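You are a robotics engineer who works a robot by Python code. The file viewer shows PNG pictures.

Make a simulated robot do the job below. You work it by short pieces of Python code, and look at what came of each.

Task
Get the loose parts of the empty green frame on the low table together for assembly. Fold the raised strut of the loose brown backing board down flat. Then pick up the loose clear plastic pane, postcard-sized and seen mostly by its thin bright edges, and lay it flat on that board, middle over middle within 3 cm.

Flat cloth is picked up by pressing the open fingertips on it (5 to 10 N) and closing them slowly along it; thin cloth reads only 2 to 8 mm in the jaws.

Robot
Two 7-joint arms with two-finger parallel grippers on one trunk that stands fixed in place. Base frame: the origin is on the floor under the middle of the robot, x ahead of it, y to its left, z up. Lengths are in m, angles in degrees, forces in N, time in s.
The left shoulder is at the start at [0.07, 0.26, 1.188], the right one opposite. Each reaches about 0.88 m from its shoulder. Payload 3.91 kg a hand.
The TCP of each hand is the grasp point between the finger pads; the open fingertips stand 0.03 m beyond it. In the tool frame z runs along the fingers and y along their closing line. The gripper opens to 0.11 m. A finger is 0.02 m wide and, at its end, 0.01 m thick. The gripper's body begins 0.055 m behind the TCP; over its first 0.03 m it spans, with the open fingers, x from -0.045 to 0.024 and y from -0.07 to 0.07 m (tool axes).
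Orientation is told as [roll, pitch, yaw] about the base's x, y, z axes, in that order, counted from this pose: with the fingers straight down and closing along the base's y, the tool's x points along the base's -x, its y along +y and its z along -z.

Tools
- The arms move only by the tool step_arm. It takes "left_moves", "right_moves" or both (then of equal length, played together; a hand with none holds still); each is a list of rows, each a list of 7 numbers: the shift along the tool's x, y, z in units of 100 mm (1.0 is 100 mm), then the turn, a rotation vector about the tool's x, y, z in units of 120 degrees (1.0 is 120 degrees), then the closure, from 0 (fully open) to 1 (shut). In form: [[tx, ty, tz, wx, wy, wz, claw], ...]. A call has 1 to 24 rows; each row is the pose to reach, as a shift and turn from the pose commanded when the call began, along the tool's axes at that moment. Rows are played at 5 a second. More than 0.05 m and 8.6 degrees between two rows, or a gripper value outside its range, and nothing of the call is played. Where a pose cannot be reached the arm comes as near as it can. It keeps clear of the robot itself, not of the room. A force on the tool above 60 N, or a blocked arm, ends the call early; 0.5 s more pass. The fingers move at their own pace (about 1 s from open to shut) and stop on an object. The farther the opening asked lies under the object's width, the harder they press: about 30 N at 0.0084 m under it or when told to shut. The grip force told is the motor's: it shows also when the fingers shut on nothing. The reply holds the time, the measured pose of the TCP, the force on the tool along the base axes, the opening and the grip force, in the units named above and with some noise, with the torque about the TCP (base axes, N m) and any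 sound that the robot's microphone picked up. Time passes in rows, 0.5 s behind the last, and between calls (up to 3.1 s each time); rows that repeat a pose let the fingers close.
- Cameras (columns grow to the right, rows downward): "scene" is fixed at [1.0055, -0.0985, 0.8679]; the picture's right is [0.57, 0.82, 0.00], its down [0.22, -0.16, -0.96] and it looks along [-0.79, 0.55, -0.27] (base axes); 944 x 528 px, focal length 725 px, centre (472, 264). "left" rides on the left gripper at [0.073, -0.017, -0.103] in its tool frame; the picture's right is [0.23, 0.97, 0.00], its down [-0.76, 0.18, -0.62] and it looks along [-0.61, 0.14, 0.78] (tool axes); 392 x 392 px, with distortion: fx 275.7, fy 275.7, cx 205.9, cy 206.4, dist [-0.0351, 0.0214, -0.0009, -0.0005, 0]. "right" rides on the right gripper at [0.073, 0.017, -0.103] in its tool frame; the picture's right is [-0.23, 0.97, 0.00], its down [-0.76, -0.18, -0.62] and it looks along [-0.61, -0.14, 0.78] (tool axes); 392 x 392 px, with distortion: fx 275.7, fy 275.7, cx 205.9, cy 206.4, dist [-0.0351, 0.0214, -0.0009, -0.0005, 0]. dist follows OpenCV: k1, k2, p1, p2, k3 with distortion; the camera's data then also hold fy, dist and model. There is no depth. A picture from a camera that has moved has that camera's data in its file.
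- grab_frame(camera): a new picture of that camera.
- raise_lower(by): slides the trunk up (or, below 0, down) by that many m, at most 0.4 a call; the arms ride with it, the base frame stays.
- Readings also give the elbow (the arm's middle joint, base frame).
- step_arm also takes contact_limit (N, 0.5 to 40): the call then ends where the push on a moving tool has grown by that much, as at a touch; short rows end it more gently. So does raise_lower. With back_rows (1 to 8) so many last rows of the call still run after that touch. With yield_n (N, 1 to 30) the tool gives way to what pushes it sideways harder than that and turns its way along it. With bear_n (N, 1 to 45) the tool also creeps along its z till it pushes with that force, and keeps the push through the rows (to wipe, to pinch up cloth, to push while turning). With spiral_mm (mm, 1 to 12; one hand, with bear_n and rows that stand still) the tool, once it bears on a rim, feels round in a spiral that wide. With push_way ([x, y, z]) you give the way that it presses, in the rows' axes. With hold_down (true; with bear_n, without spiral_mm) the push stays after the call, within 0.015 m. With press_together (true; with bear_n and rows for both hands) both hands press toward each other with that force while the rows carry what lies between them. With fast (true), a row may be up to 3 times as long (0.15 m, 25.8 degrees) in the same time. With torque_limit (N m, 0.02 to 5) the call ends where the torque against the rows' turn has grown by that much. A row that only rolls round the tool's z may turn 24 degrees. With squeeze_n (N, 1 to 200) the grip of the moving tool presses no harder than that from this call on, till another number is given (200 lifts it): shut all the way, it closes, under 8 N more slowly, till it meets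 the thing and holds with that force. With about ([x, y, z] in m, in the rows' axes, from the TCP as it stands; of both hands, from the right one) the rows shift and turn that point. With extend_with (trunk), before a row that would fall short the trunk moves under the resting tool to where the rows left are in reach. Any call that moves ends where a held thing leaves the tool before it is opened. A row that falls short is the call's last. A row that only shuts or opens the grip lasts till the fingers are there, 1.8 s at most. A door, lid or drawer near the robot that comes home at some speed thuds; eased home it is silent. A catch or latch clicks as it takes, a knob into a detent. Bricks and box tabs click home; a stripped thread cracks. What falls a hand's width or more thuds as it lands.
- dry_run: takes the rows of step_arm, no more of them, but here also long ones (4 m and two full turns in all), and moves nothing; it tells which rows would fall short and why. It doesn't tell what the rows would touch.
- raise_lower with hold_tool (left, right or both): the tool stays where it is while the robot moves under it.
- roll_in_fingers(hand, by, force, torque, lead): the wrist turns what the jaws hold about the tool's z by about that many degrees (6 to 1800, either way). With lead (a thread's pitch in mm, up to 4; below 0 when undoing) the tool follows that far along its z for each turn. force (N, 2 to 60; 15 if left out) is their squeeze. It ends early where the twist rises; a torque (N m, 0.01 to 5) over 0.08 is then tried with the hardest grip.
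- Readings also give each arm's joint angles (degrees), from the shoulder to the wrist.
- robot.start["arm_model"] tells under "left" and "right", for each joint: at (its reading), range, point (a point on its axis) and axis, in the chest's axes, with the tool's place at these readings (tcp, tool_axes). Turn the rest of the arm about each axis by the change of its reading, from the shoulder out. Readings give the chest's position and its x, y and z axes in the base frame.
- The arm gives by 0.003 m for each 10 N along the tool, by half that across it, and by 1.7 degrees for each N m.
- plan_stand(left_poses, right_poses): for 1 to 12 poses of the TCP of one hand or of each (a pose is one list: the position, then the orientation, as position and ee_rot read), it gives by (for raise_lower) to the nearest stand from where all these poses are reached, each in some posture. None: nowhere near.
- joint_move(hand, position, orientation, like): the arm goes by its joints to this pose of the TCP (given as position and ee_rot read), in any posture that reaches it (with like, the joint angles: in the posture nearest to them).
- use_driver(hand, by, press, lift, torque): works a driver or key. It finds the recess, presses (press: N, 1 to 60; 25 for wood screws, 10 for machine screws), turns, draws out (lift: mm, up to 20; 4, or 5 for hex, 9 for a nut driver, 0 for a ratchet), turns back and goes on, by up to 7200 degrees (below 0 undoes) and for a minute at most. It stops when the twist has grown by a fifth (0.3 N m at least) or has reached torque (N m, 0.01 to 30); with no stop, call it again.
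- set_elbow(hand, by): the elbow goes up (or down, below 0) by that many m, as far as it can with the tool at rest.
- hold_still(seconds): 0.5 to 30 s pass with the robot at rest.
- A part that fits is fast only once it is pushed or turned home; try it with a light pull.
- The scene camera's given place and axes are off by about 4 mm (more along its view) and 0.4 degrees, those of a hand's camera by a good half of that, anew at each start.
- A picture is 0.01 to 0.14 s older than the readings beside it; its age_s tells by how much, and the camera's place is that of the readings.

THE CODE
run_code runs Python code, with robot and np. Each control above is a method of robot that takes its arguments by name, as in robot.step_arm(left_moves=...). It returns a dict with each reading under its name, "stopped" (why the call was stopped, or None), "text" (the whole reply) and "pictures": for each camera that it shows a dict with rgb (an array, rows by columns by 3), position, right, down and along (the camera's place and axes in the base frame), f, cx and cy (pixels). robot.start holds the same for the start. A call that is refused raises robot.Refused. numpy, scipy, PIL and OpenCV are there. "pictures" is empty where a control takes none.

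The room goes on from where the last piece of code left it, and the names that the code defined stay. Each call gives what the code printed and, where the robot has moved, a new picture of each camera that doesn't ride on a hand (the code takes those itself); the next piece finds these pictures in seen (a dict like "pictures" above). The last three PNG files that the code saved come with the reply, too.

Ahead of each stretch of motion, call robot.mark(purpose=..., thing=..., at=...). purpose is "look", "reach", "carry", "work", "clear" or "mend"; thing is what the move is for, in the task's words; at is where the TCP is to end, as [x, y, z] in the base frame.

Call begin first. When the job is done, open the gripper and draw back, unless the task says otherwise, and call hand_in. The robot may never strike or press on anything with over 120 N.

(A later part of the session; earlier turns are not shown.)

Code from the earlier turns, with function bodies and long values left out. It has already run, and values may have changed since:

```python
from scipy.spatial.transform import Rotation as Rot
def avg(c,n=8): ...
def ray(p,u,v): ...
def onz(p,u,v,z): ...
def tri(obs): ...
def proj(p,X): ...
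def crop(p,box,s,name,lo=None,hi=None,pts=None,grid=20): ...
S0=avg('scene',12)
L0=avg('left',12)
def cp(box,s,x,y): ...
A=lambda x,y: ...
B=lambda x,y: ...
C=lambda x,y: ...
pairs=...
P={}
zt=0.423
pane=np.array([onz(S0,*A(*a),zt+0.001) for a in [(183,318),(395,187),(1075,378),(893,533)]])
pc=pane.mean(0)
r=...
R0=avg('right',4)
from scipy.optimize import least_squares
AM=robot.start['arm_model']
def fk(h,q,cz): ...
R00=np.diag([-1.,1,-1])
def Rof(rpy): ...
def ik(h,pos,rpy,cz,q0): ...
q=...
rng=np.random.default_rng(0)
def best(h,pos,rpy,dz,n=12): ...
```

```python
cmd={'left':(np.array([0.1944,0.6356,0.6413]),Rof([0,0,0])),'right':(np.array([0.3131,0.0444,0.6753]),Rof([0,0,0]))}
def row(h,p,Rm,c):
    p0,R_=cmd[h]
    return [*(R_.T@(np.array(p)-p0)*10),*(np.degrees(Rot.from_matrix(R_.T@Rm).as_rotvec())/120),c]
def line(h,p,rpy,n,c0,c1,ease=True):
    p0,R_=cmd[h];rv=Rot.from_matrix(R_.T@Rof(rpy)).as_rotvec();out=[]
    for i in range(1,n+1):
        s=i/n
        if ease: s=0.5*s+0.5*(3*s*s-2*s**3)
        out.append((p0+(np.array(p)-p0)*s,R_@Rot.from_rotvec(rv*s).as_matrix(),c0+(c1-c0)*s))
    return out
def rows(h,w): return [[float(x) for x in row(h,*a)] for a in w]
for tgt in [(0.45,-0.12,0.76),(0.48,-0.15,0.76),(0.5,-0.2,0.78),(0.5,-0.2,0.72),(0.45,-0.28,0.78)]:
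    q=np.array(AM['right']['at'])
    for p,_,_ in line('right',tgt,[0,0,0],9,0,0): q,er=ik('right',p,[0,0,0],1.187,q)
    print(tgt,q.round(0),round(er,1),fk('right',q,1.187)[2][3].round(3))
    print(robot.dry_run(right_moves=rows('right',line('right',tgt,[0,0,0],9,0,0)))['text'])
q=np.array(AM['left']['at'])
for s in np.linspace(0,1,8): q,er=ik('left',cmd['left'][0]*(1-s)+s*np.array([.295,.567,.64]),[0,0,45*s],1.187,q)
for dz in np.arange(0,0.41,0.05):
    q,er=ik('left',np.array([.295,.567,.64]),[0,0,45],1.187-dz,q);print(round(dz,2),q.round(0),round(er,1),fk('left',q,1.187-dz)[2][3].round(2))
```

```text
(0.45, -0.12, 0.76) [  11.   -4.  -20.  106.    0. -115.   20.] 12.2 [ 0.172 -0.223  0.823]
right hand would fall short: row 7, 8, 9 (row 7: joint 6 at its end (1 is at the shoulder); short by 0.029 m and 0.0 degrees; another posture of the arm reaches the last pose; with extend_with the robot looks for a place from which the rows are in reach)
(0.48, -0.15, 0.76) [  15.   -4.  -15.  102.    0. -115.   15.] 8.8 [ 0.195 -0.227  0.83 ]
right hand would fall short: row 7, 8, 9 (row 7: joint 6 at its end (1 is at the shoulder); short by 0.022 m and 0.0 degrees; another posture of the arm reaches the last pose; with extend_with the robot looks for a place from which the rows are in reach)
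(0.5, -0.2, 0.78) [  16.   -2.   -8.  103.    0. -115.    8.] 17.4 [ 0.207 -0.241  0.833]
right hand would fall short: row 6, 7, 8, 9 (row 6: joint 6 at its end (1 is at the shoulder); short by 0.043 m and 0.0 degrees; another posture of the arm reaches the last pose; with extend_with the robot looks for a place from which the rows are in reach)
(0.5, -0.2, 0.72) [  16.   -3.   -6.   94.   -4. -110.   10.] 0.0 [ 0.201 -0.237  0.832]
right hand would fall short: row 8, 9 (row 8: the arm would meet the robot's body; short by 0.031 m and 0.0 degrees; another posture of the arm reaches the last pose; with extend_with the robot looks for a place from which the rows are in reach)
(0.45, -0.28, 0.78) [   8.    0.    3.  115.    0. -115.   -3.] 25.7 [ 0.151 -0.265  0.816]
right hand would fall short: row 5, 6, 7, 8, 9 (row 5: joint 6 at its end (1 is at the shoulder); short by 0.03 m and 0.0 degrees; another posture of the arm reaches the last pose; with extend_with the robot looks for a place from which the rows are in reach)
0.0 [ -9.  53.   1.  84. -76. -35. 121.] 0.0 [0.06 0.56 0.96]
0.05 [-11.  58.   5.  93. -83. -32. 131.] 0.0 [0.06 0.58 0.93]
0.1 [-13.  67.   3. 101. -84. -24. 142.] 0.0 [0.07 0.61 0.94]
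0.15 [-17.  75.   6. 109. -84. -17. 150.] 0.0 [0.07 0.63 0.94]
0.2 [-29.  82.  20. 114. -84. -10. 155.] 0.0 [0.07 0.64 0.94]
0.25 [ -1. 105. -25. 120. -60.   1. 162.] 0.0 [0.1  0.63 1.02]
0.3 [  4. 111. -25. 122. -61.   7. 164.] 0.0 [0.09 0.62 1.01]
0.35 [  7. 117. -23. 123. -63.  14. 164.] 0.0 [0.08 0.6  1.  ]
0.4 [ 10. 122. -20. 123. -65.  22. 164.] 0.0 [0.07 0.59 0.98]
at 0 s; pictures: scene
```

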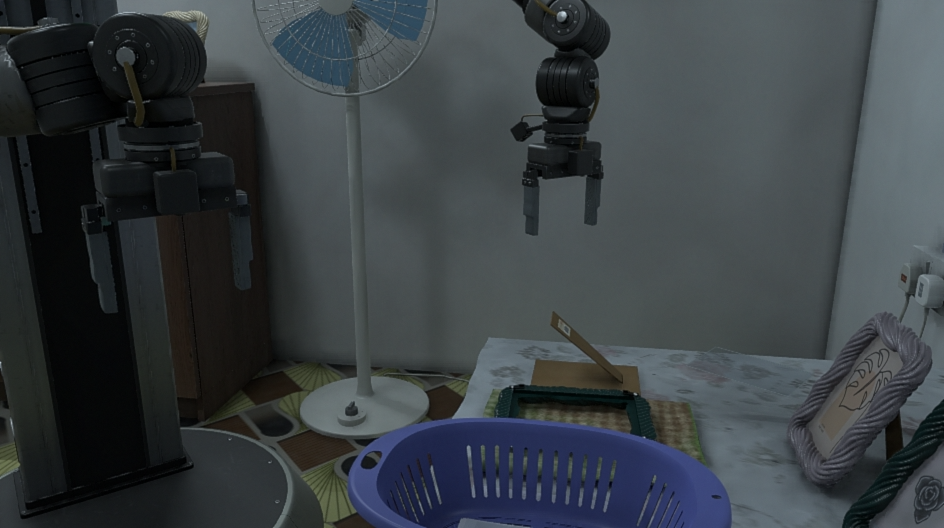

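```python
for tgt,rp in [((0.52,-0.15,0.92),[0,-50,15]),((0.55,-0.12,0.95),[0,-50,20]),((0.52,-0.1,1.0),[0,-55,25]),((0.56,-0.15,0.88),[0,-35,15]),((0.50,-0.08,0.95),[0,-45,30])]:
    q=np.array(AM['right']['at'])
    w=line('right',tgt,rp,12,0,0)
    for p,Rm,_ in w: q,er=ik('right',p,Rot.from_matrix(Rm@R00).as_euler('xyz',degrees=True),1.187,q)
    print(tgt,q.round(0),round(er,1),fk('right',q,1.187)[2][3:6].round(3).tolist())
    print(robot.dry_run(right_moves=rows('right',w))['text'])
```

```text
(0.52, -0.15, 0.92) [ 11.  -1. -17. 131.  10. -91.  -7.] 0.0 [[0.17, -0.246, 0.821], [0.33, -0.191, 0.982], [0.379, -0.188, 1.042]]
every row is in reach
(0.55, -0.12, 0.95) [ 17. -11. -11. 126.   5. -95. -14.] 0.0 [[0.206, -0.184, 0.841], [0.366, -0.167, 1.011], [0.413, -0.17, 1.072]]
every row is in reach
(0.52, -0.1, 1.0) [  19.   -8.  -19.  134.   16. -100.  -19.] 0.0 [[0.221, -0.196, 0.845], [0.341, -0.155, 1.042], [0.379, -0.166, 1.109]]
every row is in reach
(0.56, -0.15, 0.88) [  18.   -7.   -8.  116.   -3. -100.   -4.] 0.0 [[0.215, -0.209, 0.84], [0.401, -0.188, 0.981], [0.455, -0.178, 1.036]]
every row is in reach
(0.5, -0.08, 0.95) [  15.  -13.  -17.  131.    8. -105.  -21.] 0.0 [[0.194, -0.17, 0.84], [0.34, -0.142, 1.021], [0.384, -0.147, 1.084]]
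right hand would fall short: row 9, 10, 11, 12 (row 9: the arm would meet the robot's body; short by 0.011 m and 2.0 degrees; another posture of the arm reaches the last pose; with extend_with the robot looks for a place from which the rows are in reach)
at 0 s; pictures: scene
```

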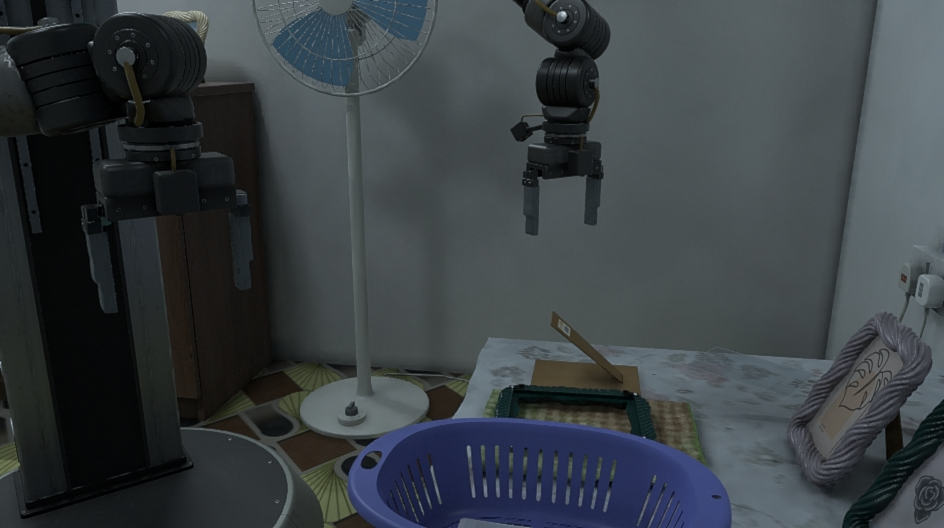

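```python
def show(r,keys=('stopped','clock','left_position','left_ee_rot','left_ft_force','left_wrist_torque','left_width','left_grasp_force','left_joint angles','left_elbow','chest position')):
    print({k:r.get(k) for k in keys})
wl=line('left',(0.2955,0.5675,0.665),[0,0,45],12,0,0)
wr=line('right',(0.58,-0.22,0.89),[0,-42,8],12,0,0)
t=robot.dry_run(left_moves=rows('left',wl),right_moves=rows('right',wr))['text'];print(t)
if 'short' not in t:
    robot.mark(purpose='reach',thing='raised strut of the brown backing board',at=[0.2955,0.5675,0.665])
    r=robot.step_arm(left_moves=rows('left',wl),right_moves=rows('right',wr))
    cmd['left']=wl[-1][:2];cmd['right']=wr[-1][:2]
    print(r['text'])
    L1=avg('left',8);crop(L1,(0,0,392,300),3,'a.png',0,180,grid=50)
```

```text
every row is in reach
clock: 3.0
left_position: [0.2953, 0.5672, 0.666]
left_ee_rot: [0.2, -0.2, 44.7]
left_ft_force: [0.0, -0.4, 0.2]
left_wrist_torque: [0.0, -0.01, 0.0]
left_width: 0.1101
left_grasp_force: 0.2
left_joint angles: [-8.7, 61.9, -8.6, 90.4, -71.8, -28.2, 130.5]
left_elbow: [0.0723, 0.5971, 1.0035]
right_position: [0.5799, -0.2226, 0.8914]
right_ee_rot: [0.1, -42.2, 8.0]
right_ft_force: [-0.4, -0.1, 0.2]
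right_wrist_torque: [0.0, -0.03, 0.0]
right_width: 0.1101
right_grasp_force: 0.0
right_joint angles: [17.3, -6.7, 1.9, 117.3, 1.1, -93.0, -11.5]
right_elbow: [0.211, -0.2159, 0.8359]
left joints allow a turn about the tool's z of: [310.0, -40.0]
right joints allow a turn about the tool's z of: [210.0, -30.0]
trunk travel left (down, up): [-0.698, 0.242]
chest position: [-0.0008, 0.0003, 1.1881]
chest axes: [[1.0, 0.0, -0.0001], [0.0, 1.0, -0.0001], [0.0001, 0.0001, 1.0]]
at 3 s; pictures: scene, a.png
```

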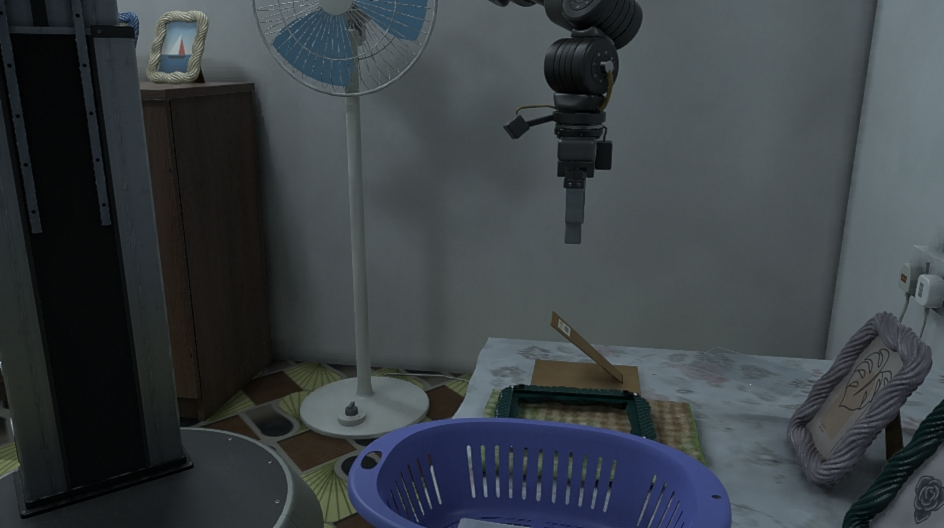

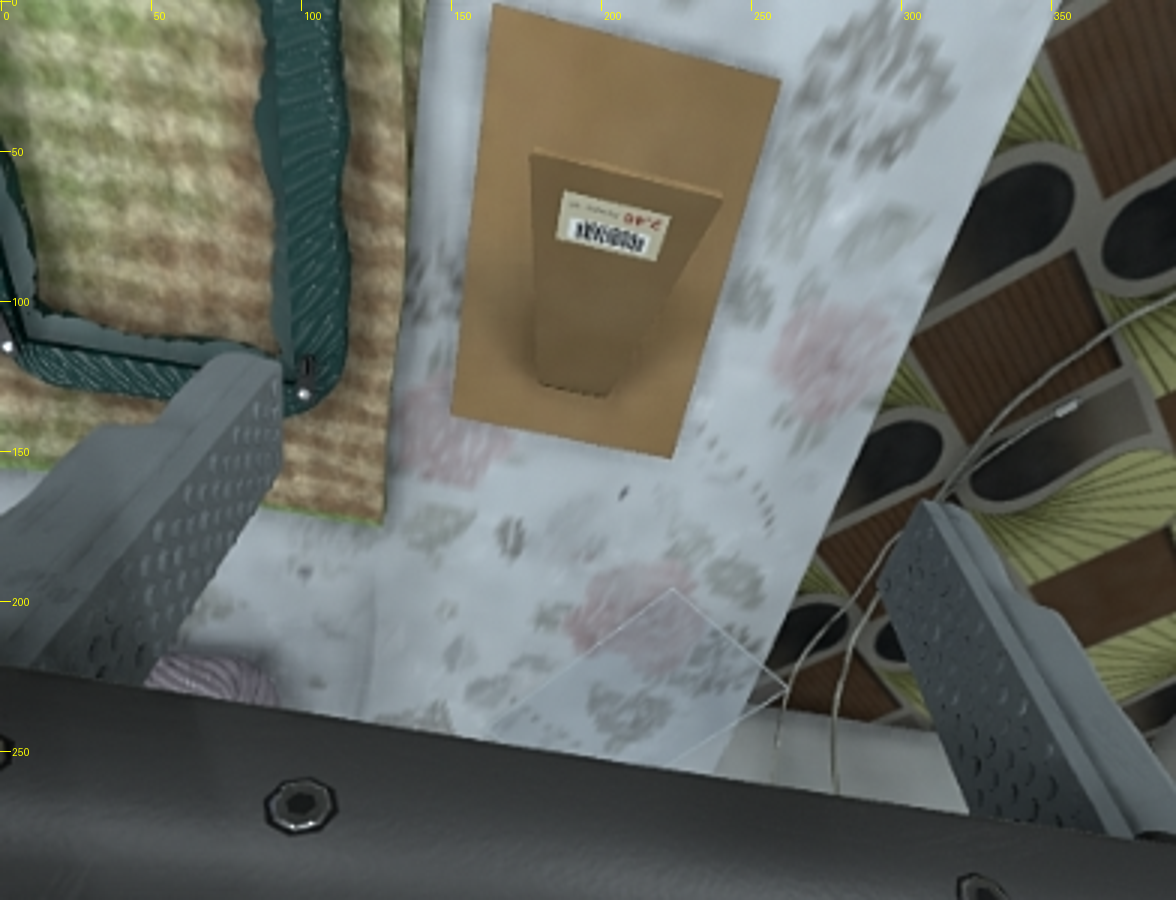

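```python
D=lambda x,y:cp((0,0),3,x,y)
o1={'board far-left':D(781,80),'board far-right':D(672,459),'strut tip far':D(722,197),'strut tip near':D(530,153),'hinge far':D(607,397),'hinge near':D(540,385),'pane c':D(673,588),'speck':D(624,493),'speck2':D(511,537)}
for k,(a,b) in pairs.items():
    X,er=tri([(S0,*a),(L0,*b),(L1,*o1[k])]);P[k]=X
    X2,er2=tri([(L0,*b),(L1,*o1[k])])
    print(k,X.round(4),np.round(er,4),X2.round(4))
board=np.array([onz(L1,*D(*a),0.426) for a in [(781,80),(672,459),(451,413),(493,3)]]);print(board.round(4),board.mean(0))
print([onz(L1,*D(*a),0.424).round(4) for a in [(673,588),(785,690),(495,722)]])
R1=avg('right',2);crop(R1,(0,0,392,392),2,'b.png',0,180,grid=50,pts=proj(R1,[[0.58,-0.22,z] for z in (0.8,0.7,0.6)]))
```

```text
board far-left [0.223  0.5632 0.4262] [0.0021 0.002  0.0023] [0.2233 0.5623 0.4187]
board far-right [0.3295 0.6712 0.4259] [0.0017 0.0019 0.0019] [0.3321 0.6727 0.4188]
strut tip far [0.2574 0.5651 0.5136] [0.0023 0.0023 0.0024] [0.2586 0.5644 0.5071]
strut tip near [0.2973 0.5275 0.513 ] [0.0014 0.0026 0.0025] [0.3002 0.5267 0.5061]
hinge far [0.3389 0.6292 0.4267] [0.0022 0.002  0.0015] [0.3406 0.6294 0.4213]
hinge near [0.3596 0.6091 0.4276] [0.0014 0.002  0.0021] [0.3633 0.6098 0.4196]
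pane c [0.3665 0.7368 0.4244] [0.0015 0.0017 0.0019] [0.3699 0.7398 0.4174]
speck [0.3584 0.6758 0.4227] [0.0014 0.002  0.0019] [0.3618 0.6777 0.4154]
speck2 [0.42   0.6679 0.4221] [0.0024 0.0023 0.0021] [0.4245 0.6695 0.414 ]
[[0.2241 0.5612 0.426 ]
 [0.3307 0.6696 0.426 ]
 [0.4025 0.5974 0.426 ]
 [0.2967 0.4899 0.426 ]] [0.31349344 0.57950285 0.426     ]
[array([0.3678, 0.7355, 0.424 ]), array([0.3495, 0.8336, 0.424 ]), array([0.5068, 0.7651, 0.424 ])]
at 3 s; pictures: b.png
```

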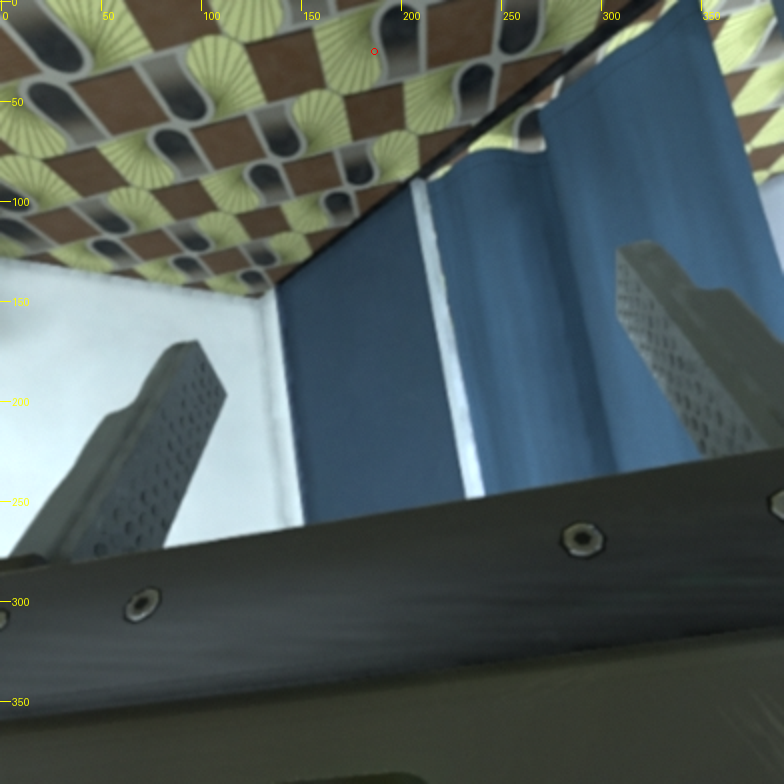

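```python
robot.mark(purpose='reach',thing='raised strut of the brown backing board',at=[0.2955,0.5675,0.575])
r=robot.raise_lower(by=-0.39,hold_tool='left');print(r['text'])
```

```text
clock: 5.8
left_position: [0.295, 0.5672, 0.6659]
left_ee_rot: [0.1, 0.0, 45.2]
left_ft_force: [-0.3, -0.8, 0.0]
left_wrist_torque: [-0.02, -0.02, 0.03]
left_width: 0.1101
left_grasp_force: 0.1
left_joint angles: [-21.9, 79.5, 11.9, 112.5, -84.3, -12.9, 153.9]
left_elbow: [0.0757, 0.6309, 0.9606]
left hand out of reach, approached as far as the arm can: row 1
right_position: [0.5791, -0.2221, 0.7343]
right_ee_rot: [0.0, -42.2, 7.9]
right_ft_force: [-0.1, 1.0, 0.6]
right_wrist_torque: [0.01, 0.0, -0.03]
right_width: 0.1101
right_grasp_force: 0.1
right_joint angles: [17.4, -6.6, 1.8, 117.4, 0.8, -93.0, -11.1]
right_elbow: [0.2131, -0.2186, 0.6829]
trunk travel left (down, up): [-0.54, 0.4]
chest position: [0.0001, -0.0007, 1.0317]
chest axes: [[1.0, 0.0, -0.0002], [0.0, 1.0, -0.0002], [0.0002, 0.0002, 1.0]]
at 6 s; pictures: scene
```

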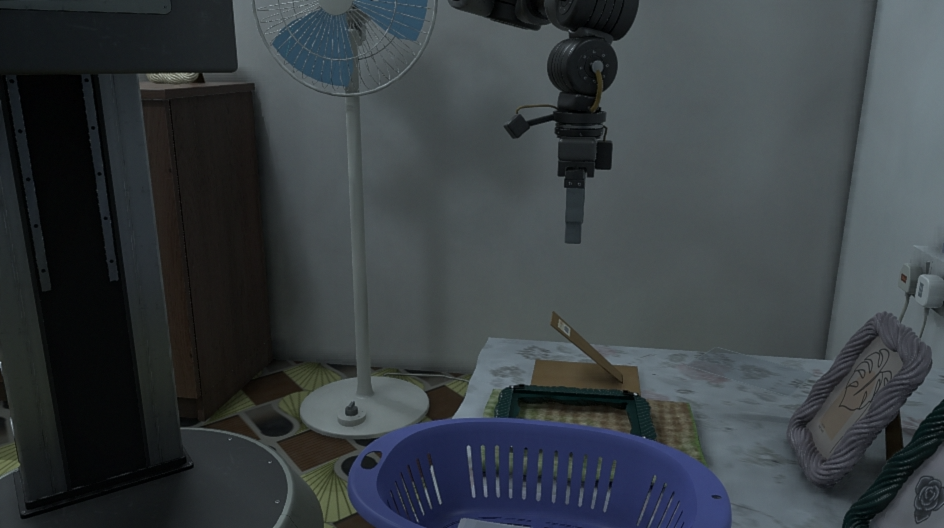

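```python
def ik_free(h,pos,rpy,cz,q0,ez=None):
    def f(q):
        p,Rm,pts=fk(h,q,cz)
        return np.r_[(p-pos)*1000,np.degrees(Rot.from_matrix(Rm@Rof(rpy).T).as_rotvec())*3,(q-q0)*0.02,0 if ez is None else (pts[3][2]-ez)*100]
    s=least_squares(f,q0);return s.x
qn=np.array(r['left_joint angles']);pos=np.array([.295,.567,.666])
for up in [0.08,0.12,0.15,0.18]:
    q=qn.copy()
    for ez in np.linspace(0.963,0.963+up,6): q=ik_free('left',pos,[0,0,45],1.031,q,ez)
    print('up',up,q.round(0),fk('left',q,1.031)[2][3].round(2))
    for cz in np.linspace(1.031,0.80,9)[1:]:
        q=ik_free('left',pos,[0,0,45],cz,q)
    print('   hold',q.round(0),fk('left',q,cz)[2][3].round(2))
    cz=0.70;prev=(pos-[0,0,.1],45)
    for nm,p,y in [('flat',[.277,.549,.458],45),('up',[.3,.58,.51],40),('over pane',[pc[0],pc[1],.51],12),('pane',[pc[0],pc[1],.45],12),('over pane',[pc[0],pc[1],.50],12),('board',[.313,.58,.46],45)]:
        for s in np.linspace(0,1,7)[1:]: q=ik_free('left',prev[0]*(1-s)+np.array(p)*s,[0,0,prev[1]*(1-s)+y*s],cz,q)
        prev=(np.array(p),y);print('   ',nm,q.round(0))
```

```text
up 0.08 [-105.   89.   81.  114.  -69.   -9.  156.] [0.09 0.64 1.02]
   hold [ -80.   91.  111.  119. -118.   15.  161.] [0.1  0.64 0.82]
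    flat [-91.  84.  97. 127. -95.   4. 166.]
    up [ -86.   87.  104.  117. -106.    8.  154.]
    over pane [-72. 127.   5.  22. -61.  68.  83.]
    pane [-80. 125.  16.  23. -57.  61.  85.]
    over pane [-73. 127.   7.  23. -60.  67.  83.]
    board [ -13.   85.   25.  114. -103.    0.  158.]
up 0.12 [-205.   78.  167.  115.  -51.   -5.  159.] [0.13 0.63 1.08]
   hold [-174.   49.  155.  123.  -53.   25.  165.] [0.07 0.55 1.04]
    flat [-180.   61.  151.  128.  -50.    6.  168.]
    up [-179.   56.  153.  121.  -51.   18.  158.]
    over pane [-235.   53.  163.   46.  -26.   63.  115.]
    pane [-243.   55.  170.   45.  -23.   58.  117.]
    over pane [-236.   53.  164.   46.  -26.   62.  115.]
    board [-192.   56.  154.  119.  -41.   13.  165.]
up 0.15 [-212.   71.  165.  116.  -40.   -4.  162.] [0.15 0.62 1.11]
   hold [-178.   44.  151.  123.  -44.   26.  166.] [0.09 0.53 1.06]
    flat [-186.   56.  149.  128.  -41.    7.  168.]
    up [-184.   50.  150.  121.  -42.   19.  159.]
    over pane [-234.   52.  160.   47.  -20.   63.  120.]
    pane [-243.   55.  166.   46.  -17.   58.  122.]
    over pane [-235.   53.  161.   47.  -20.   62.  120.]
    board [-195.   52.  152.  119.  -34.   13.  166.]
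up 0.18 [-218.   63.  160.  116.  -26.   -2.  165.] [0.2  0.6  1.14]
   hold [-184.   37.  145.  123.  -30.   27.  167.] [0.12 0.5  1.09]
    flat [-194.   49.  145.  128.  -28.    7.  169.]
    up [-190.   43.  145.  121.  -29.   20.  161.]
    over pane [-234.   52.  155.   49.  -11.   63.  127.]
    pane [-242.   54.  161.   47.   -8.   58.  129.]
    over pane [-235.   52.  156.   48.  -10.   62.  127.]
    board [-200.   47.  148.  119.  -24.   14.  168.]
at 6 s; pictures: none, as the robot has not moved
```

```python
for q0 in [[-20,102,-15,115,-55,-5,159],[-15,104,-22,115,-50,-5,160]]:
    qt=ik_free('left',pos,[0,0,45],1.031,np.array(q0,float));print(qt.round(1))
    print([ (fk('left',qn+(qt-qn)*s,1.031)[0]-pos).round(3).tolist() for s in (.25,.5,.75)])
    for czf in [0.70,0.68,0.66]:
        q=qt.copy()
        for cz in np.linspace(1.031,czf+.1,9)[1:]: q=ik_free('left',pos,[0,0,45],cz,q)
        print(czf,'  hold',q.round(0),fk('left',q,cz)[2][3].round(2))
        cz=czf;prev=(pos-[0,0,.1],45)
        for nm,p,y in [('flat',[.277,.549,.458],45),('up',[.3,.58,.51],40),('over pane',[pc[0],pc[1],.50],12),('pane',[pc[0],pc[1],.447],12),('over pane',[pc[0],pc[1],.50],12),('board',[.313,.58,.46],45)]:
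            for s in np.linspace(0,1,7)[1:]: q=ik_free('left',prev[0]*(1-s)+np.array(p)*s,[0,0,prev[1]*(1-s)+y*s],cz,q)
            prev=(np.array(p),y);print('   ',nm,q.round(0))
```

```text
[-21.7  99.2 -12.9 114.7 -54.7  -5.9 158.6]
[[0.005, -0.004, -0.001], [0.007, -0.005, -0.002], [0.005, -0.004, -0.002]]
0.7   hold [  7. 129. -24. 123. -56.  25. 164.] [0.07 0.56 1.03]
    flat [  2. 117. -29. 128. -53.   6. 168.]
    up [  3. 122. -26. 120. -55.  17. 158.]
    over pane [-56. 127. -15.  45. -28.  62. 113.]
    pane [-64. 124.  -9.  44. -24.  58. 116.]
    over pane [-56. 127. -15.  45. -28.  62. 113.]
    board [-11. 122. -25. 119. -44.  12. 164.]
0.68   hold [  8. 131. -23. 122. -57.  28. 164.] [0.07 0.55 1.02]
    flat [  4. 120. -29. 129. -54.   9. 168.]
    up [  4. 125. -25. 120. -55.  20. 158.]
    over pane [-54. 128. -17.  45. -28.  64. 113.]
    pane [-61. 125. -11.  45. -25.  59. 115.]
    over pane [-54. 128. -17.  45. -28.  64. 113.]
    board [ -8. 125. -26. 119. -44.  15. 165.]
0.66   hold [  9. 133. -22. 121. -58.  31. 163.] [0.06 0.54 1.01]
    flat [  6. 122. -28. 129. -54.  12. 168.]
    up [  5. 127. -25. 120. -56.  23. 157.]
    over pane [-52. 129. -19.  45. -29.  66. 113.]
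    pane [-58. 126. -14.  46. -26.  61. 115.]
    over pane [-52. 129. -19.  45. -29.  66. 113.]
    board [ -6. 127. -26. 119. -45.  18. 165.]
[-22.5  99.7 -12.8 114.8 -53.8  -5.7 158.8]
[[0.005, -0.004, -0.001], [0.007, -0.005, -0.002], [0.005, -0.004, -0.002]]
0.7   hold [  7. 129. -24. 123. -56.  25. 164.] [0.07 0.56 1.03]
    flat [  2. 118. -29. 128. -52.   6. 168.]
    up [  2. 123. -26. 121. -54.  17. 158.]
    over pane [-56. 127. -15.  45. -27.  62. 114.]
    pane [-64. 124.  -9.  45. -24.  58. 116.]
    over pane [-56. 127. -15.  45. -27.  62. 114.]
    board [-11. 123. -25. 119. -43.  12. 165.]
0.68   hold [  8. 131. -23. 122. -56.  28. 164.] [0.07 0.55 1.02]
    flat [  4. 120. -29. 129. -53.   9. 168.]
    up [  4. 125. -25. 120. -55.  20. 158.]
    over pane [-54. 128. -17.  45. -28.  64. 113.]
    pane [-61. 125. -12.  45. -25.  59. 116.]
    over pane [-54. 128. -17.  45. -28.  64. 113.]
    board [ -8. 125. -26. 119. -44.  15. 165.]
0.66   hold [  8. 134. -22. 121. -57.  31. 163.] [0.06 0.54 1.01]
    flat [  6. 122. -28. 129. -54.  12. 168.]
    up [  5. 127. -25. 120. -55.  23. 157.]
    over pane [-52. 129. -19.  45. -28.  66. 113.]
    pane [-58. 126. -14.  46. -26.  61. 115.]
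    over pane [-52. 129. -19.  45. -28.  66. 113.]
    board [ -6. 127. -26. 119. -44.  18. 165.]
at 6 s; pictures: none, as the robot has not moved
```

```python
robot.mark(purpose='reach',thing='raised strut of the brown backing board',at=[0.297,0.566,0.57])
r=robot.joint_move(hand='left',position=[0.297,0.566,0.668],orientation=[0,0,42],like=[-21.7,99.4,-13,114.7,-54,-5.9,155.6]);show(r)
q=r['left_joint angles']
if q[1]>93 and q[4]>-70:
    r=robot.raise_lower(by=-0.245,hold_tool='left');print(r['text'])
```

```text
{'stopped': None, 'clock': 7.1, 'left_position': [0.2974, 0.5659, 0.6668], 'left_ee_rot': [-0.1, 0.0, 42.2], 'left_ft_force': [-0.2, -0.2, -0.2], 'left_wrist_torque': [0.03, -0.05, -0.01], 'left_width': 0.1101, 'left_grasp_force': 0.0, 'left_joint angles': [-20.7, 98.1, -11.8, 114.8, -57.0, -6.0, 155.9], 'left_elbow': [0.1122, 0.6378, 1.0624], 'chest position': [-0.0001, -0.0006, 1.0317]}
clock: 11.3
left_position: [0.2973, 0.5655, 0.6692]
left_ee_rot: [-0.1, -0.1, 41.8]
left_ft_force: [-0.2, 0.1, 0.1]
left_wrist_torque: [-0.01, 0.03, 0.0]
left_width: 0.1101
left_grasp_force: 0.1
left_joint angles: [8.0, 129.9, -21.8, 121.8, -58.4, 27.3, 160.8]
left_elbow: [0.0642, 0.5579, 1.022]
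right_position: [0.5784, -0.2226, 0.4889]
right_ee_rot: [0.0, -42.2, 8.0]
right_ft_force: [-0.7, -0.1, 0.8]
right_wrist_torque: [0.02, 0.02, -0.01]
right_width: 0.1101
right_grasp_force: 0.0
right_joint angles: [17.3, -6.7, 2.0, 117.4, 0.8, -93.0, -11.3]
right_elbow: [0.2085, -0.2168, 0.4357]
trunk travel left (down, up): [-0.295, 0.645]
chest position: [0.0004, 0.0006, 0.7866]
chest axes: [[1.0, 0.0, 0.0], [0.0, 1.0, -0.0002], [0.0, 0.0002, 1.0]]
at 11 s; pictures: scene
```

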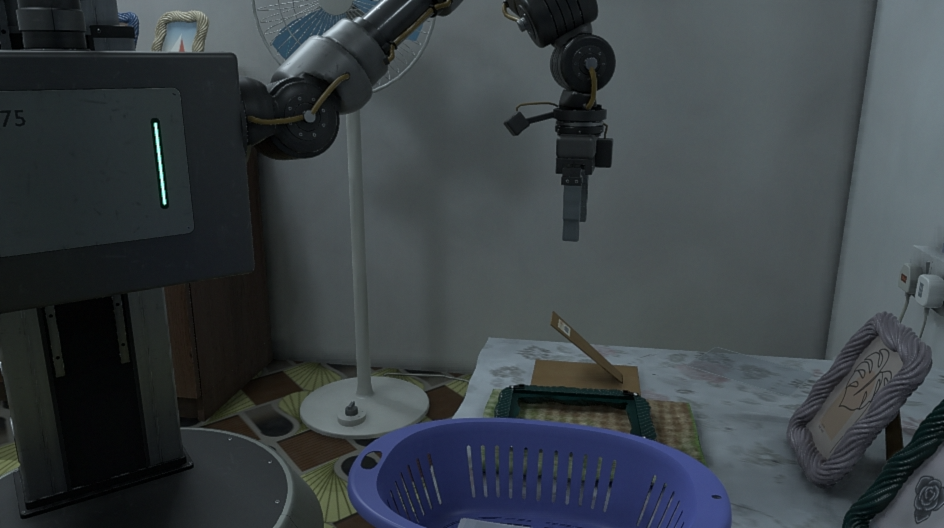

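```python
for z in [0.22,0.24,0.26,0.28,0.3,0.32]:
    print(z,[onz(S0,*a,z)[:2].round(3).tolist() for a in [(193,468),(22,518)]])
q=np.array(r['right_joint angles'])
for cz in np.linspace(0.7866,0.68,5):
    q,er=ik('right',np.array(r['right_position']),[0,-42.2,8],cz,q);print(round(cz,3),q.round(0),fk('right',q,cz)[2][3].round(3))
```

```text
0.22 [[-0.121, 0.129], [-0.125, -0.112]]
0.24 [[-0.086, 0.122], [-0.09, -0.112]]
0.26 [[-0.051, 0.115], [-0.055, -0.111]]
0.28 [[-0.016, 0.108], [-0.021, -0.111]]
0.3 [[0.018, 0.101], [0.014, -0.11]]
0.32 [[0.053, 0.094], [0.049, -0.11]]
0.787 [ 17.  -7.   2. 118.   1. -93. -11.] [ 0.21  -0.218  0.436]
0.76 [ 20.  -6.   1. 120.   1. -98. -10.] [ 0.226 -0.221  0.416]
0.733 [  23.   -6.    1.  121.    1. -102.   -9.] [ 0.245 -0.223  0.398]
0.707 [  26.   -6.    0.  122.    0. -107.   -8.] [ 0.264 -0.224  0.382]
0.68 [  30.   -5.    0.  123.    0. -111.   -8.] [ 0.284 -0.225  0.368]
at 11 s; pictures: none, as the robot has not moved
```

```python
r=robot.raise_lower(by=-0.10,hold_tool='right');print(r['text'])
L2=avg('left',8);crop(L2,(0,0,392,300),3,'a.png',0,180,grid=50)
```

```text
clock: 12.7
left_position: [0.2973, 0.5644, 0.6281]
left_ee_rot: [0.0, 0.0, 41.8]
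left_ft_force: [-0.4, 0.4, -1.2]
left_wrist_torque: [0.0, -0.01, -0.01]
left_width: 0.1101
left_grasp_force: 0.1
left_joint angles: [8.0, 129.9, -21.8, 121.9, -58.4, 27.2, 160.9]
left_elbow: [0.066, 0.5578, 0.9773]
right_position: [0.5784, -0.2225, 0.4892]
right_ee_rot: [0.0, -42.2, 7.9]
right_ft_force: [-0.2, 0.3, 0.8]
right_wrist_torque: [-0.01, 0.0, 0.02]
right_width: 0.1101
right_grasp_force: 0.1
right_joint angles: [21.6, -5.9, 1.0, 120.2, 0.9, -100.1, -9.7]
right_elbow: [0.2383, -0.2249, 0.4087]
right hand out of reach, approached as far as the arm can: row 1
trunk travel left (down, up): [-0.255, 0.685]
chest position: [-0.001, 0.0002, 0.7448]
chest axes: [[1.0, 0.0, -0.0001], [0.0, 1.0, -0.0002], [0.0001, 0.0002, 1.0]]
at 13 s; pictures: scene, a.png
```

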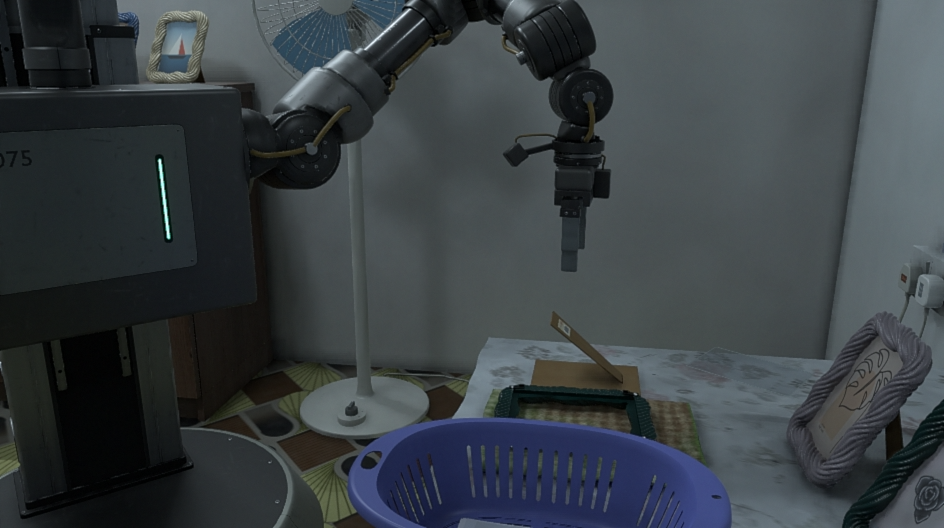

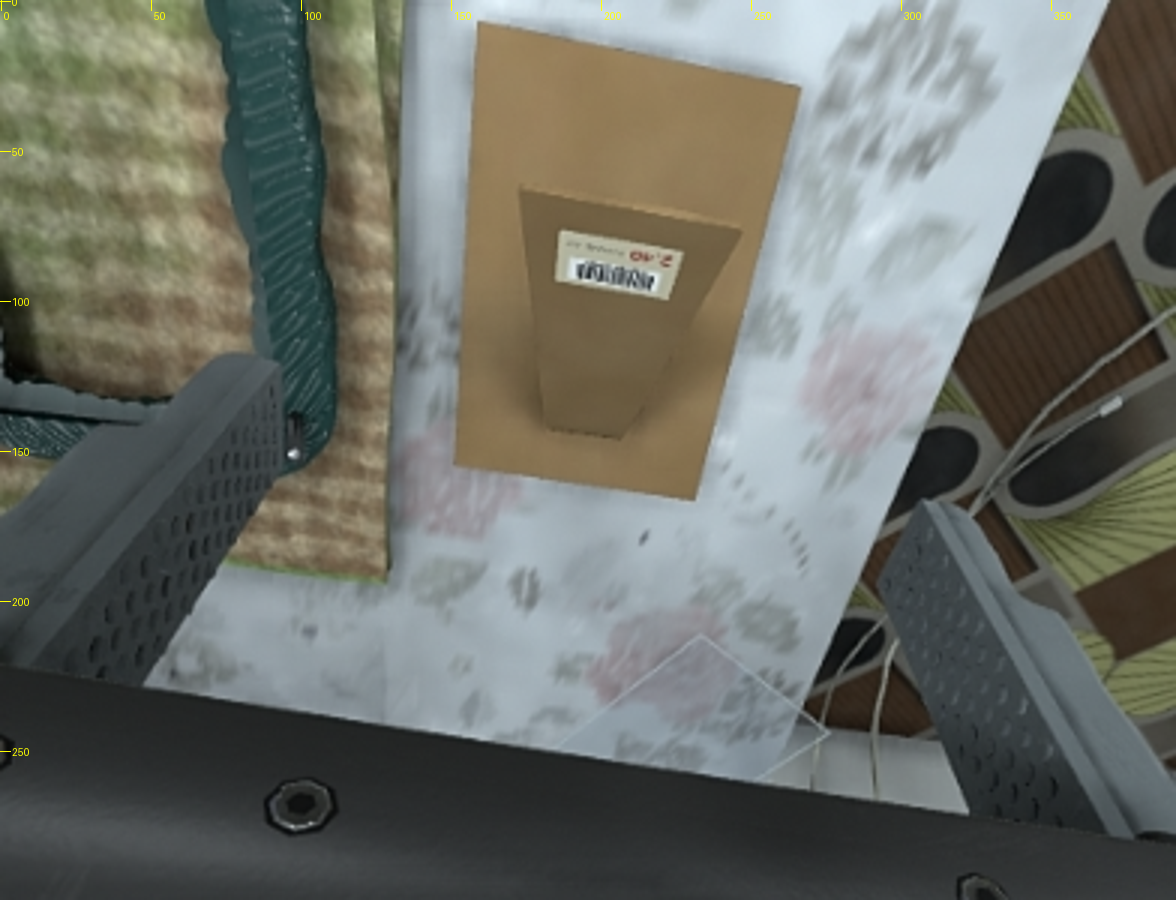

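```python
r=robot.raise_lower(by=-0.058);print(r['text'])
L3=avg('left',8);crop(L3,(0,0,392,300),3,'a.png',0,180,grid=50)
S3=avg('scene',8);crop(S3,(510,250,670,400),7,'b.png',10,150)
```

```text
clock: 14.1
left_position: [0.2974, 0.5665, 0.5689]
left_ee_rot: [0.0, 0.0, 41.8]
left_ft_force: [0.5, 1.5, 0.4]
left_wrist_torque: [0.01, 0.02, 0.01]
left_width: 0.1101
left_grasp_force: 0.1
left_joint angles: [8.0, 129.8, -21.7, 121.8, -58.6, 27.3, 160.8]
left_elbow: [0.0635, 0.5592, 0.9223]
right_position: [0.5798, -0.2231, 0.4316]
right_ee_rot: [0.0, -42.2, 7.9]
right_ft_force: [-0.5, 0.0, 0.9]
right_wrist_torque: [0.01, -0.02, -0.03]
right_width: 0.1101
right_grasp_force: 0.1
right_joint angles: [21.7, -5.9, 1.0, 120.3, 0.7, -100.3, -9.5]
right_elbow: [0.2387, -0.2208, 0.3463]
trunk travel left (down, up): [-0.197, 0.743]
chest position: [0.0007, 0.0005, 0.6866]
chest axes: [[1.0, 0.0, -0.0001], [0.0, 1.0, -0.0002], [0.0001, 0.0002, 1.0]]
at 14 s; pictures: scene, a.png, b.png
```

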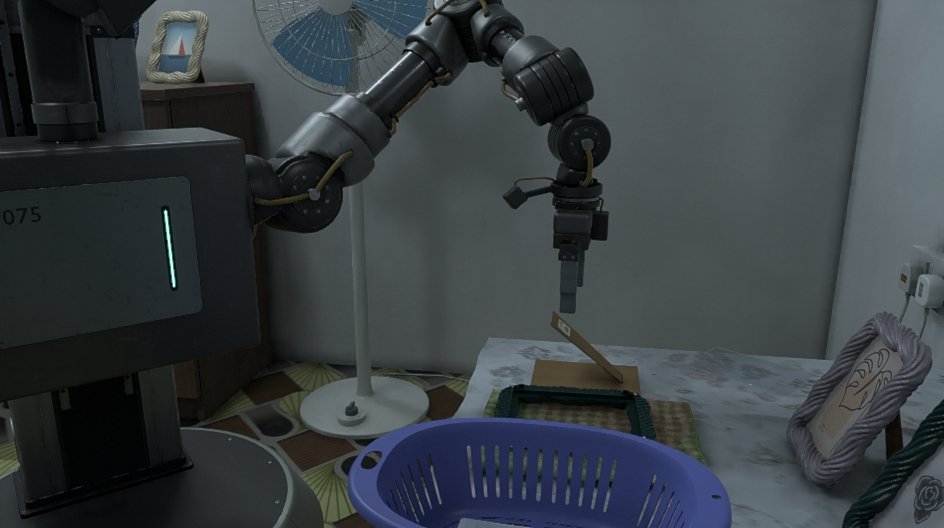

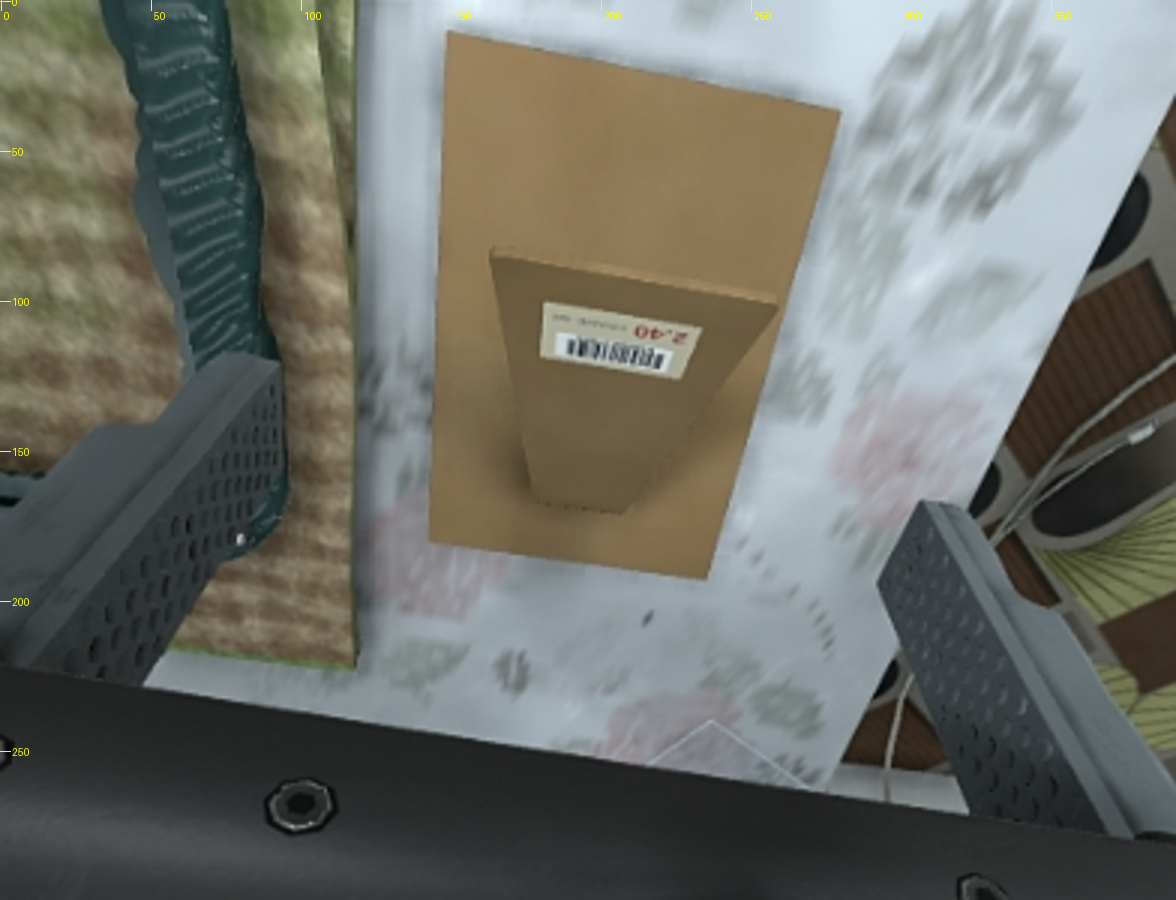

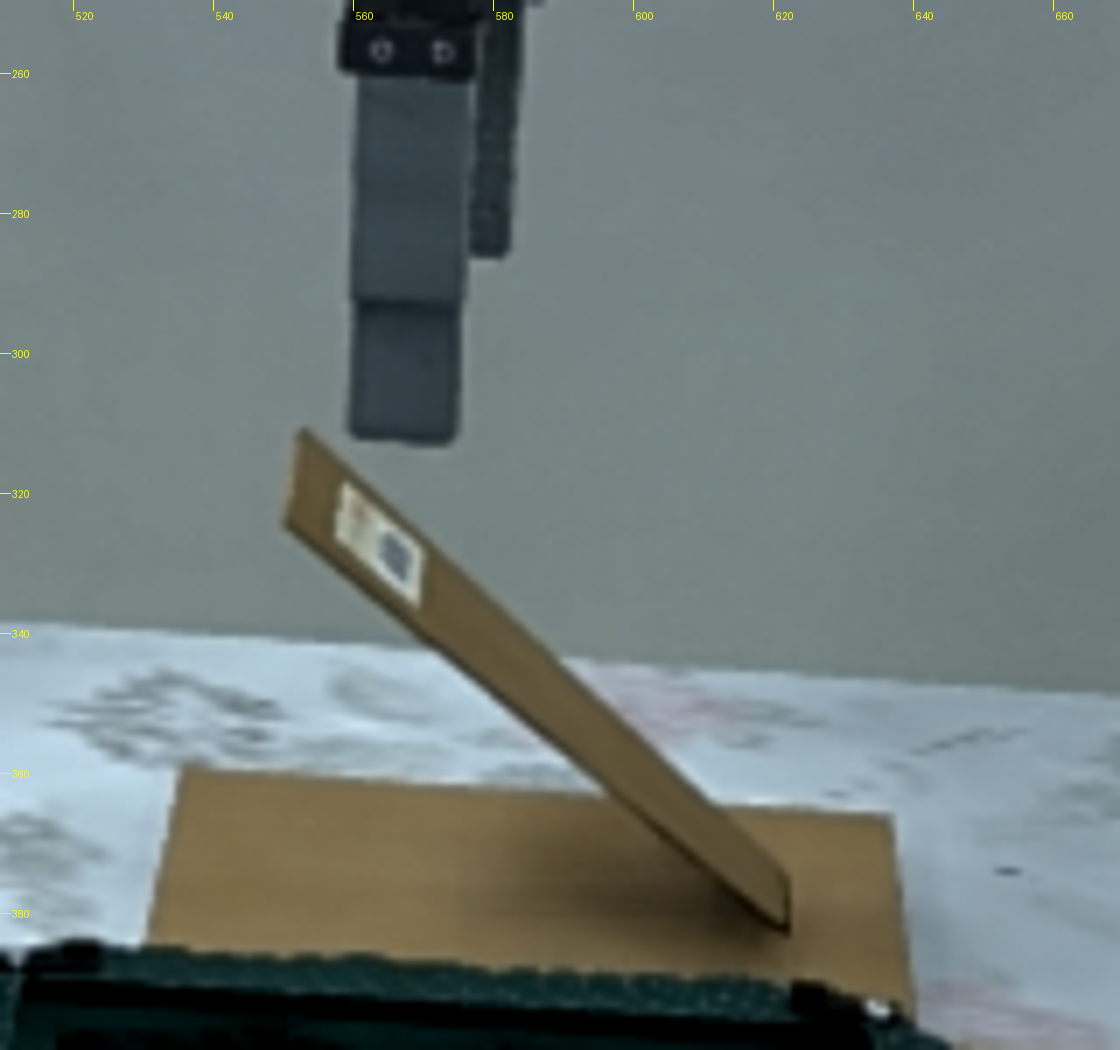

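```python
OBS={'S0':{k:v[0] for k,v in pairs.items()},'L0':{k:v[1] for k,v in pairs.items()},'L1':dict(o1)}
OBS['S0'].update({'pane d':A(395,187),'pane e':A(1075,378),'pane f':A(893,533)})
OBS['L0'].update({'board near-right':C(368,610)})
OBS['L1'].update({'board near-right':D(451,413),'board near-left':D(493,3),'pane d':D(786,690)})
OBS['L2']={'board far-left':D(801,87),'board far-right':D(696,501),'board near-right':D(454,464),'board near-left':D(478,21),'strut tip far':D(742,231),'strut tip near':D(519,189),'hinge far':D(621,438),'hinge near':D(547,429),'pane c':D(701,634),'pane d':D(829,734),'speck':D(644,538),'speck2':D(524,588)}
OBS['L3']={'board far-left':D(841,110),'board far-right':D(707,580),'board near-right':D(429,541),'board near-left':D(447,31),'strut tip far':D(778,304),'strut tip near':D(490,254),'hinge far':D(624,514),'hinge near':D(537,504),'pane c':D(711,720),'speck':D(648,618),'speck2':D(512,671)}
CAM={'S0':S0,'L0':L0,'L1':L1,'L2':L2,'L3':L3}
def adj(p,x,dp=None):
    M=np.array([p['right'],p['down'],p['along']]).T
    q=dict(p);q['position']=np.array(p['position'])+M@x[:3]+(0 if dp is None else dp[:3])
    M=M@Rot.from_rotvec(x[3:6]+(0 if dp is None else dp[3:])).as_matrix();q['right'],q['down'],q['along']=M.T;return q
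def ba(extra=None):
    names=sorted({k for o in OBS.values() for k in o});cams=list(OBS)
    X0=[]
    for k in names:
        ob=[(CAM[c],*OBS[c][k]) for c in cams if k in OBS[c]]
        X0.append(tri(ob)[0] if len(ob)>2 else onz(*ob[0],0.424))
    nc=len(cams)
    def un(x):
        cs={c:(adj(CAM[c],x[:6]) if c[0]=='S' else adj(CAM[c],x[6:12],x[12+6*i:18+6*i])) for i,c in enumerate(cams)}
        return cs,dict(zip(names,x[12+6*nc:].reshape(-1,3)))
    def f(x):
        cs,X=un(x)
        res=[x[:3]/[.004,.004,.006],x[3:6]/np.radians(.4),x[6:9]/.0023,x[9:12]/np.radians(.25),x[12:12+6*nc]/np.tile([.0007]*3+[np.radians(.1)]*3,nc)]
        for c in cams:
            ks=list(OBS[c]);res.append(((proj(cs[c],np.array([X[k] for k in ks]))-np.array([OBS[c][k] for k in ks]))/0.5).ravel())
        for g in ['board','pane']:
            z=np.array([X[k][2] for k in names if k.startswith(g)]);res.append((z-z.mean())/0.0002)
        if extra: res.append(extra(X))
        return np.concatenate(res)
    s=least_squares(f,np.r_[np.zeros(12+6*nc),np.ravel(X0)],x_scale=0.001)
    return (*un(s.x),s)
cs,X,s=ba();print(s.cost,s.x[:12].round(4))
for k in X: print(k,X[k].round(4))
```

```text
27.75893824517409 [-0.0001  0.0024 -0.004  -0.0007 -0.     -0.0001  0.0001  0.0021  0.0009
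  0.0013 -0.0005  0.0008]
board far-left [0.2244 0.5636 0.4239]
board far-right [0.3314 0.6722 0.4239]
board near-left [0.297  0.492  0.4239]
board near-right [0.4038 0.6    0.424 ]
hinge far [0.3405 0.6302 0.4247]
hinge near [0.3619 0.6096 0.4257]
pane c [0.3686 0.7375 0.4228]
pane d [0.3488 0.8358 0.4228]
pane e [0.4956 0.8645 0.4228]
pane f [0.5157 0.7675 0.4228]
speck [0.3606 0.6766 0.4209]
speck2 [0.4224 0.6684 0.4201]
strut tip far [0.2592 0.5658 0.512 ]
strut tip near [0.2991 0.5276 0.5108]
at 14 s; pictures: none, as the robot has not moved
```

```python
cmd['left']=(np.array([0.2973,0.5657,0.569]),Rof([0,0,41.9]))
H=(X['hinge far']+X['hinge near'])/2;T=(X['strut tip far']+X['strut tip near'])/2
u=T-H;u[2]=0;u/=np.linalg.norm(u);Z=np.array([0,0,1.])
def arc(a,rr=0.105):
    a=np.radians(a);return H+rr*(u*np.cos(a)+Z*np.sin(a))-0.01*u+0.03*Z
w=line('left',arc(43),[0,0,42],7,1,1,ease=False)+[(arc(a),Rof([0,0,42]),1) for a in np.linspace(43,6,13)[1:]]
def go(w,**kw):
    r=robot.step_arm(left_moves=rows('left',w),**kw)
    cmd['left']=w[-1][:2]
    if r['stopped']: cmd['left']=(np.array(r['left_position']),w[-1][1])
    print('\n'.join(l for l in r['text'].split('\n') if not l.startswith(('right','chest axes','trunk'))))
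    return r
t=robot.dry_run(left_moves=rows('left',w+[(arc(-3),Rof([0,0,42]),1)]))['text'];print(t)
if 'short' not in t:
    robot.mark(purpose='work',thing='raised strut of the brown backing board',at=arc(0).round(4).tolist())
    r=go(w)
    crop(avg('left',4),(0,0,392,300),3,'a.png',0,180,grid=50)
    crop(avg('scene',8),(510,300,670,400),8,'b.png',10,150)
```

```text
every row is in reach
clock: 18.2
left_position: [0.2837, 0.5529, 0.4669]
left_ee_rot: [-0.1, 0.1, 41.9]
left_ft_force: [0.3, 0.7, 0.3]
left_wrist_torque: [0.01, 0.02, 0.01]
left_width: 0.0
left_grasp_force: 23.3
left_joint angles: [3.8, 118.5, -26.7, 127.3, -55.7, 10.3, 164.5]
left_elbow: [0.0859, 0.5989, 0.86]
left joints allow a turn about the tool's z of: [330.0, 0.0]
chest position: [0.0008, 0.0007, 0.6866]
at 18 s; pictures: scene, a.png, b.png
```

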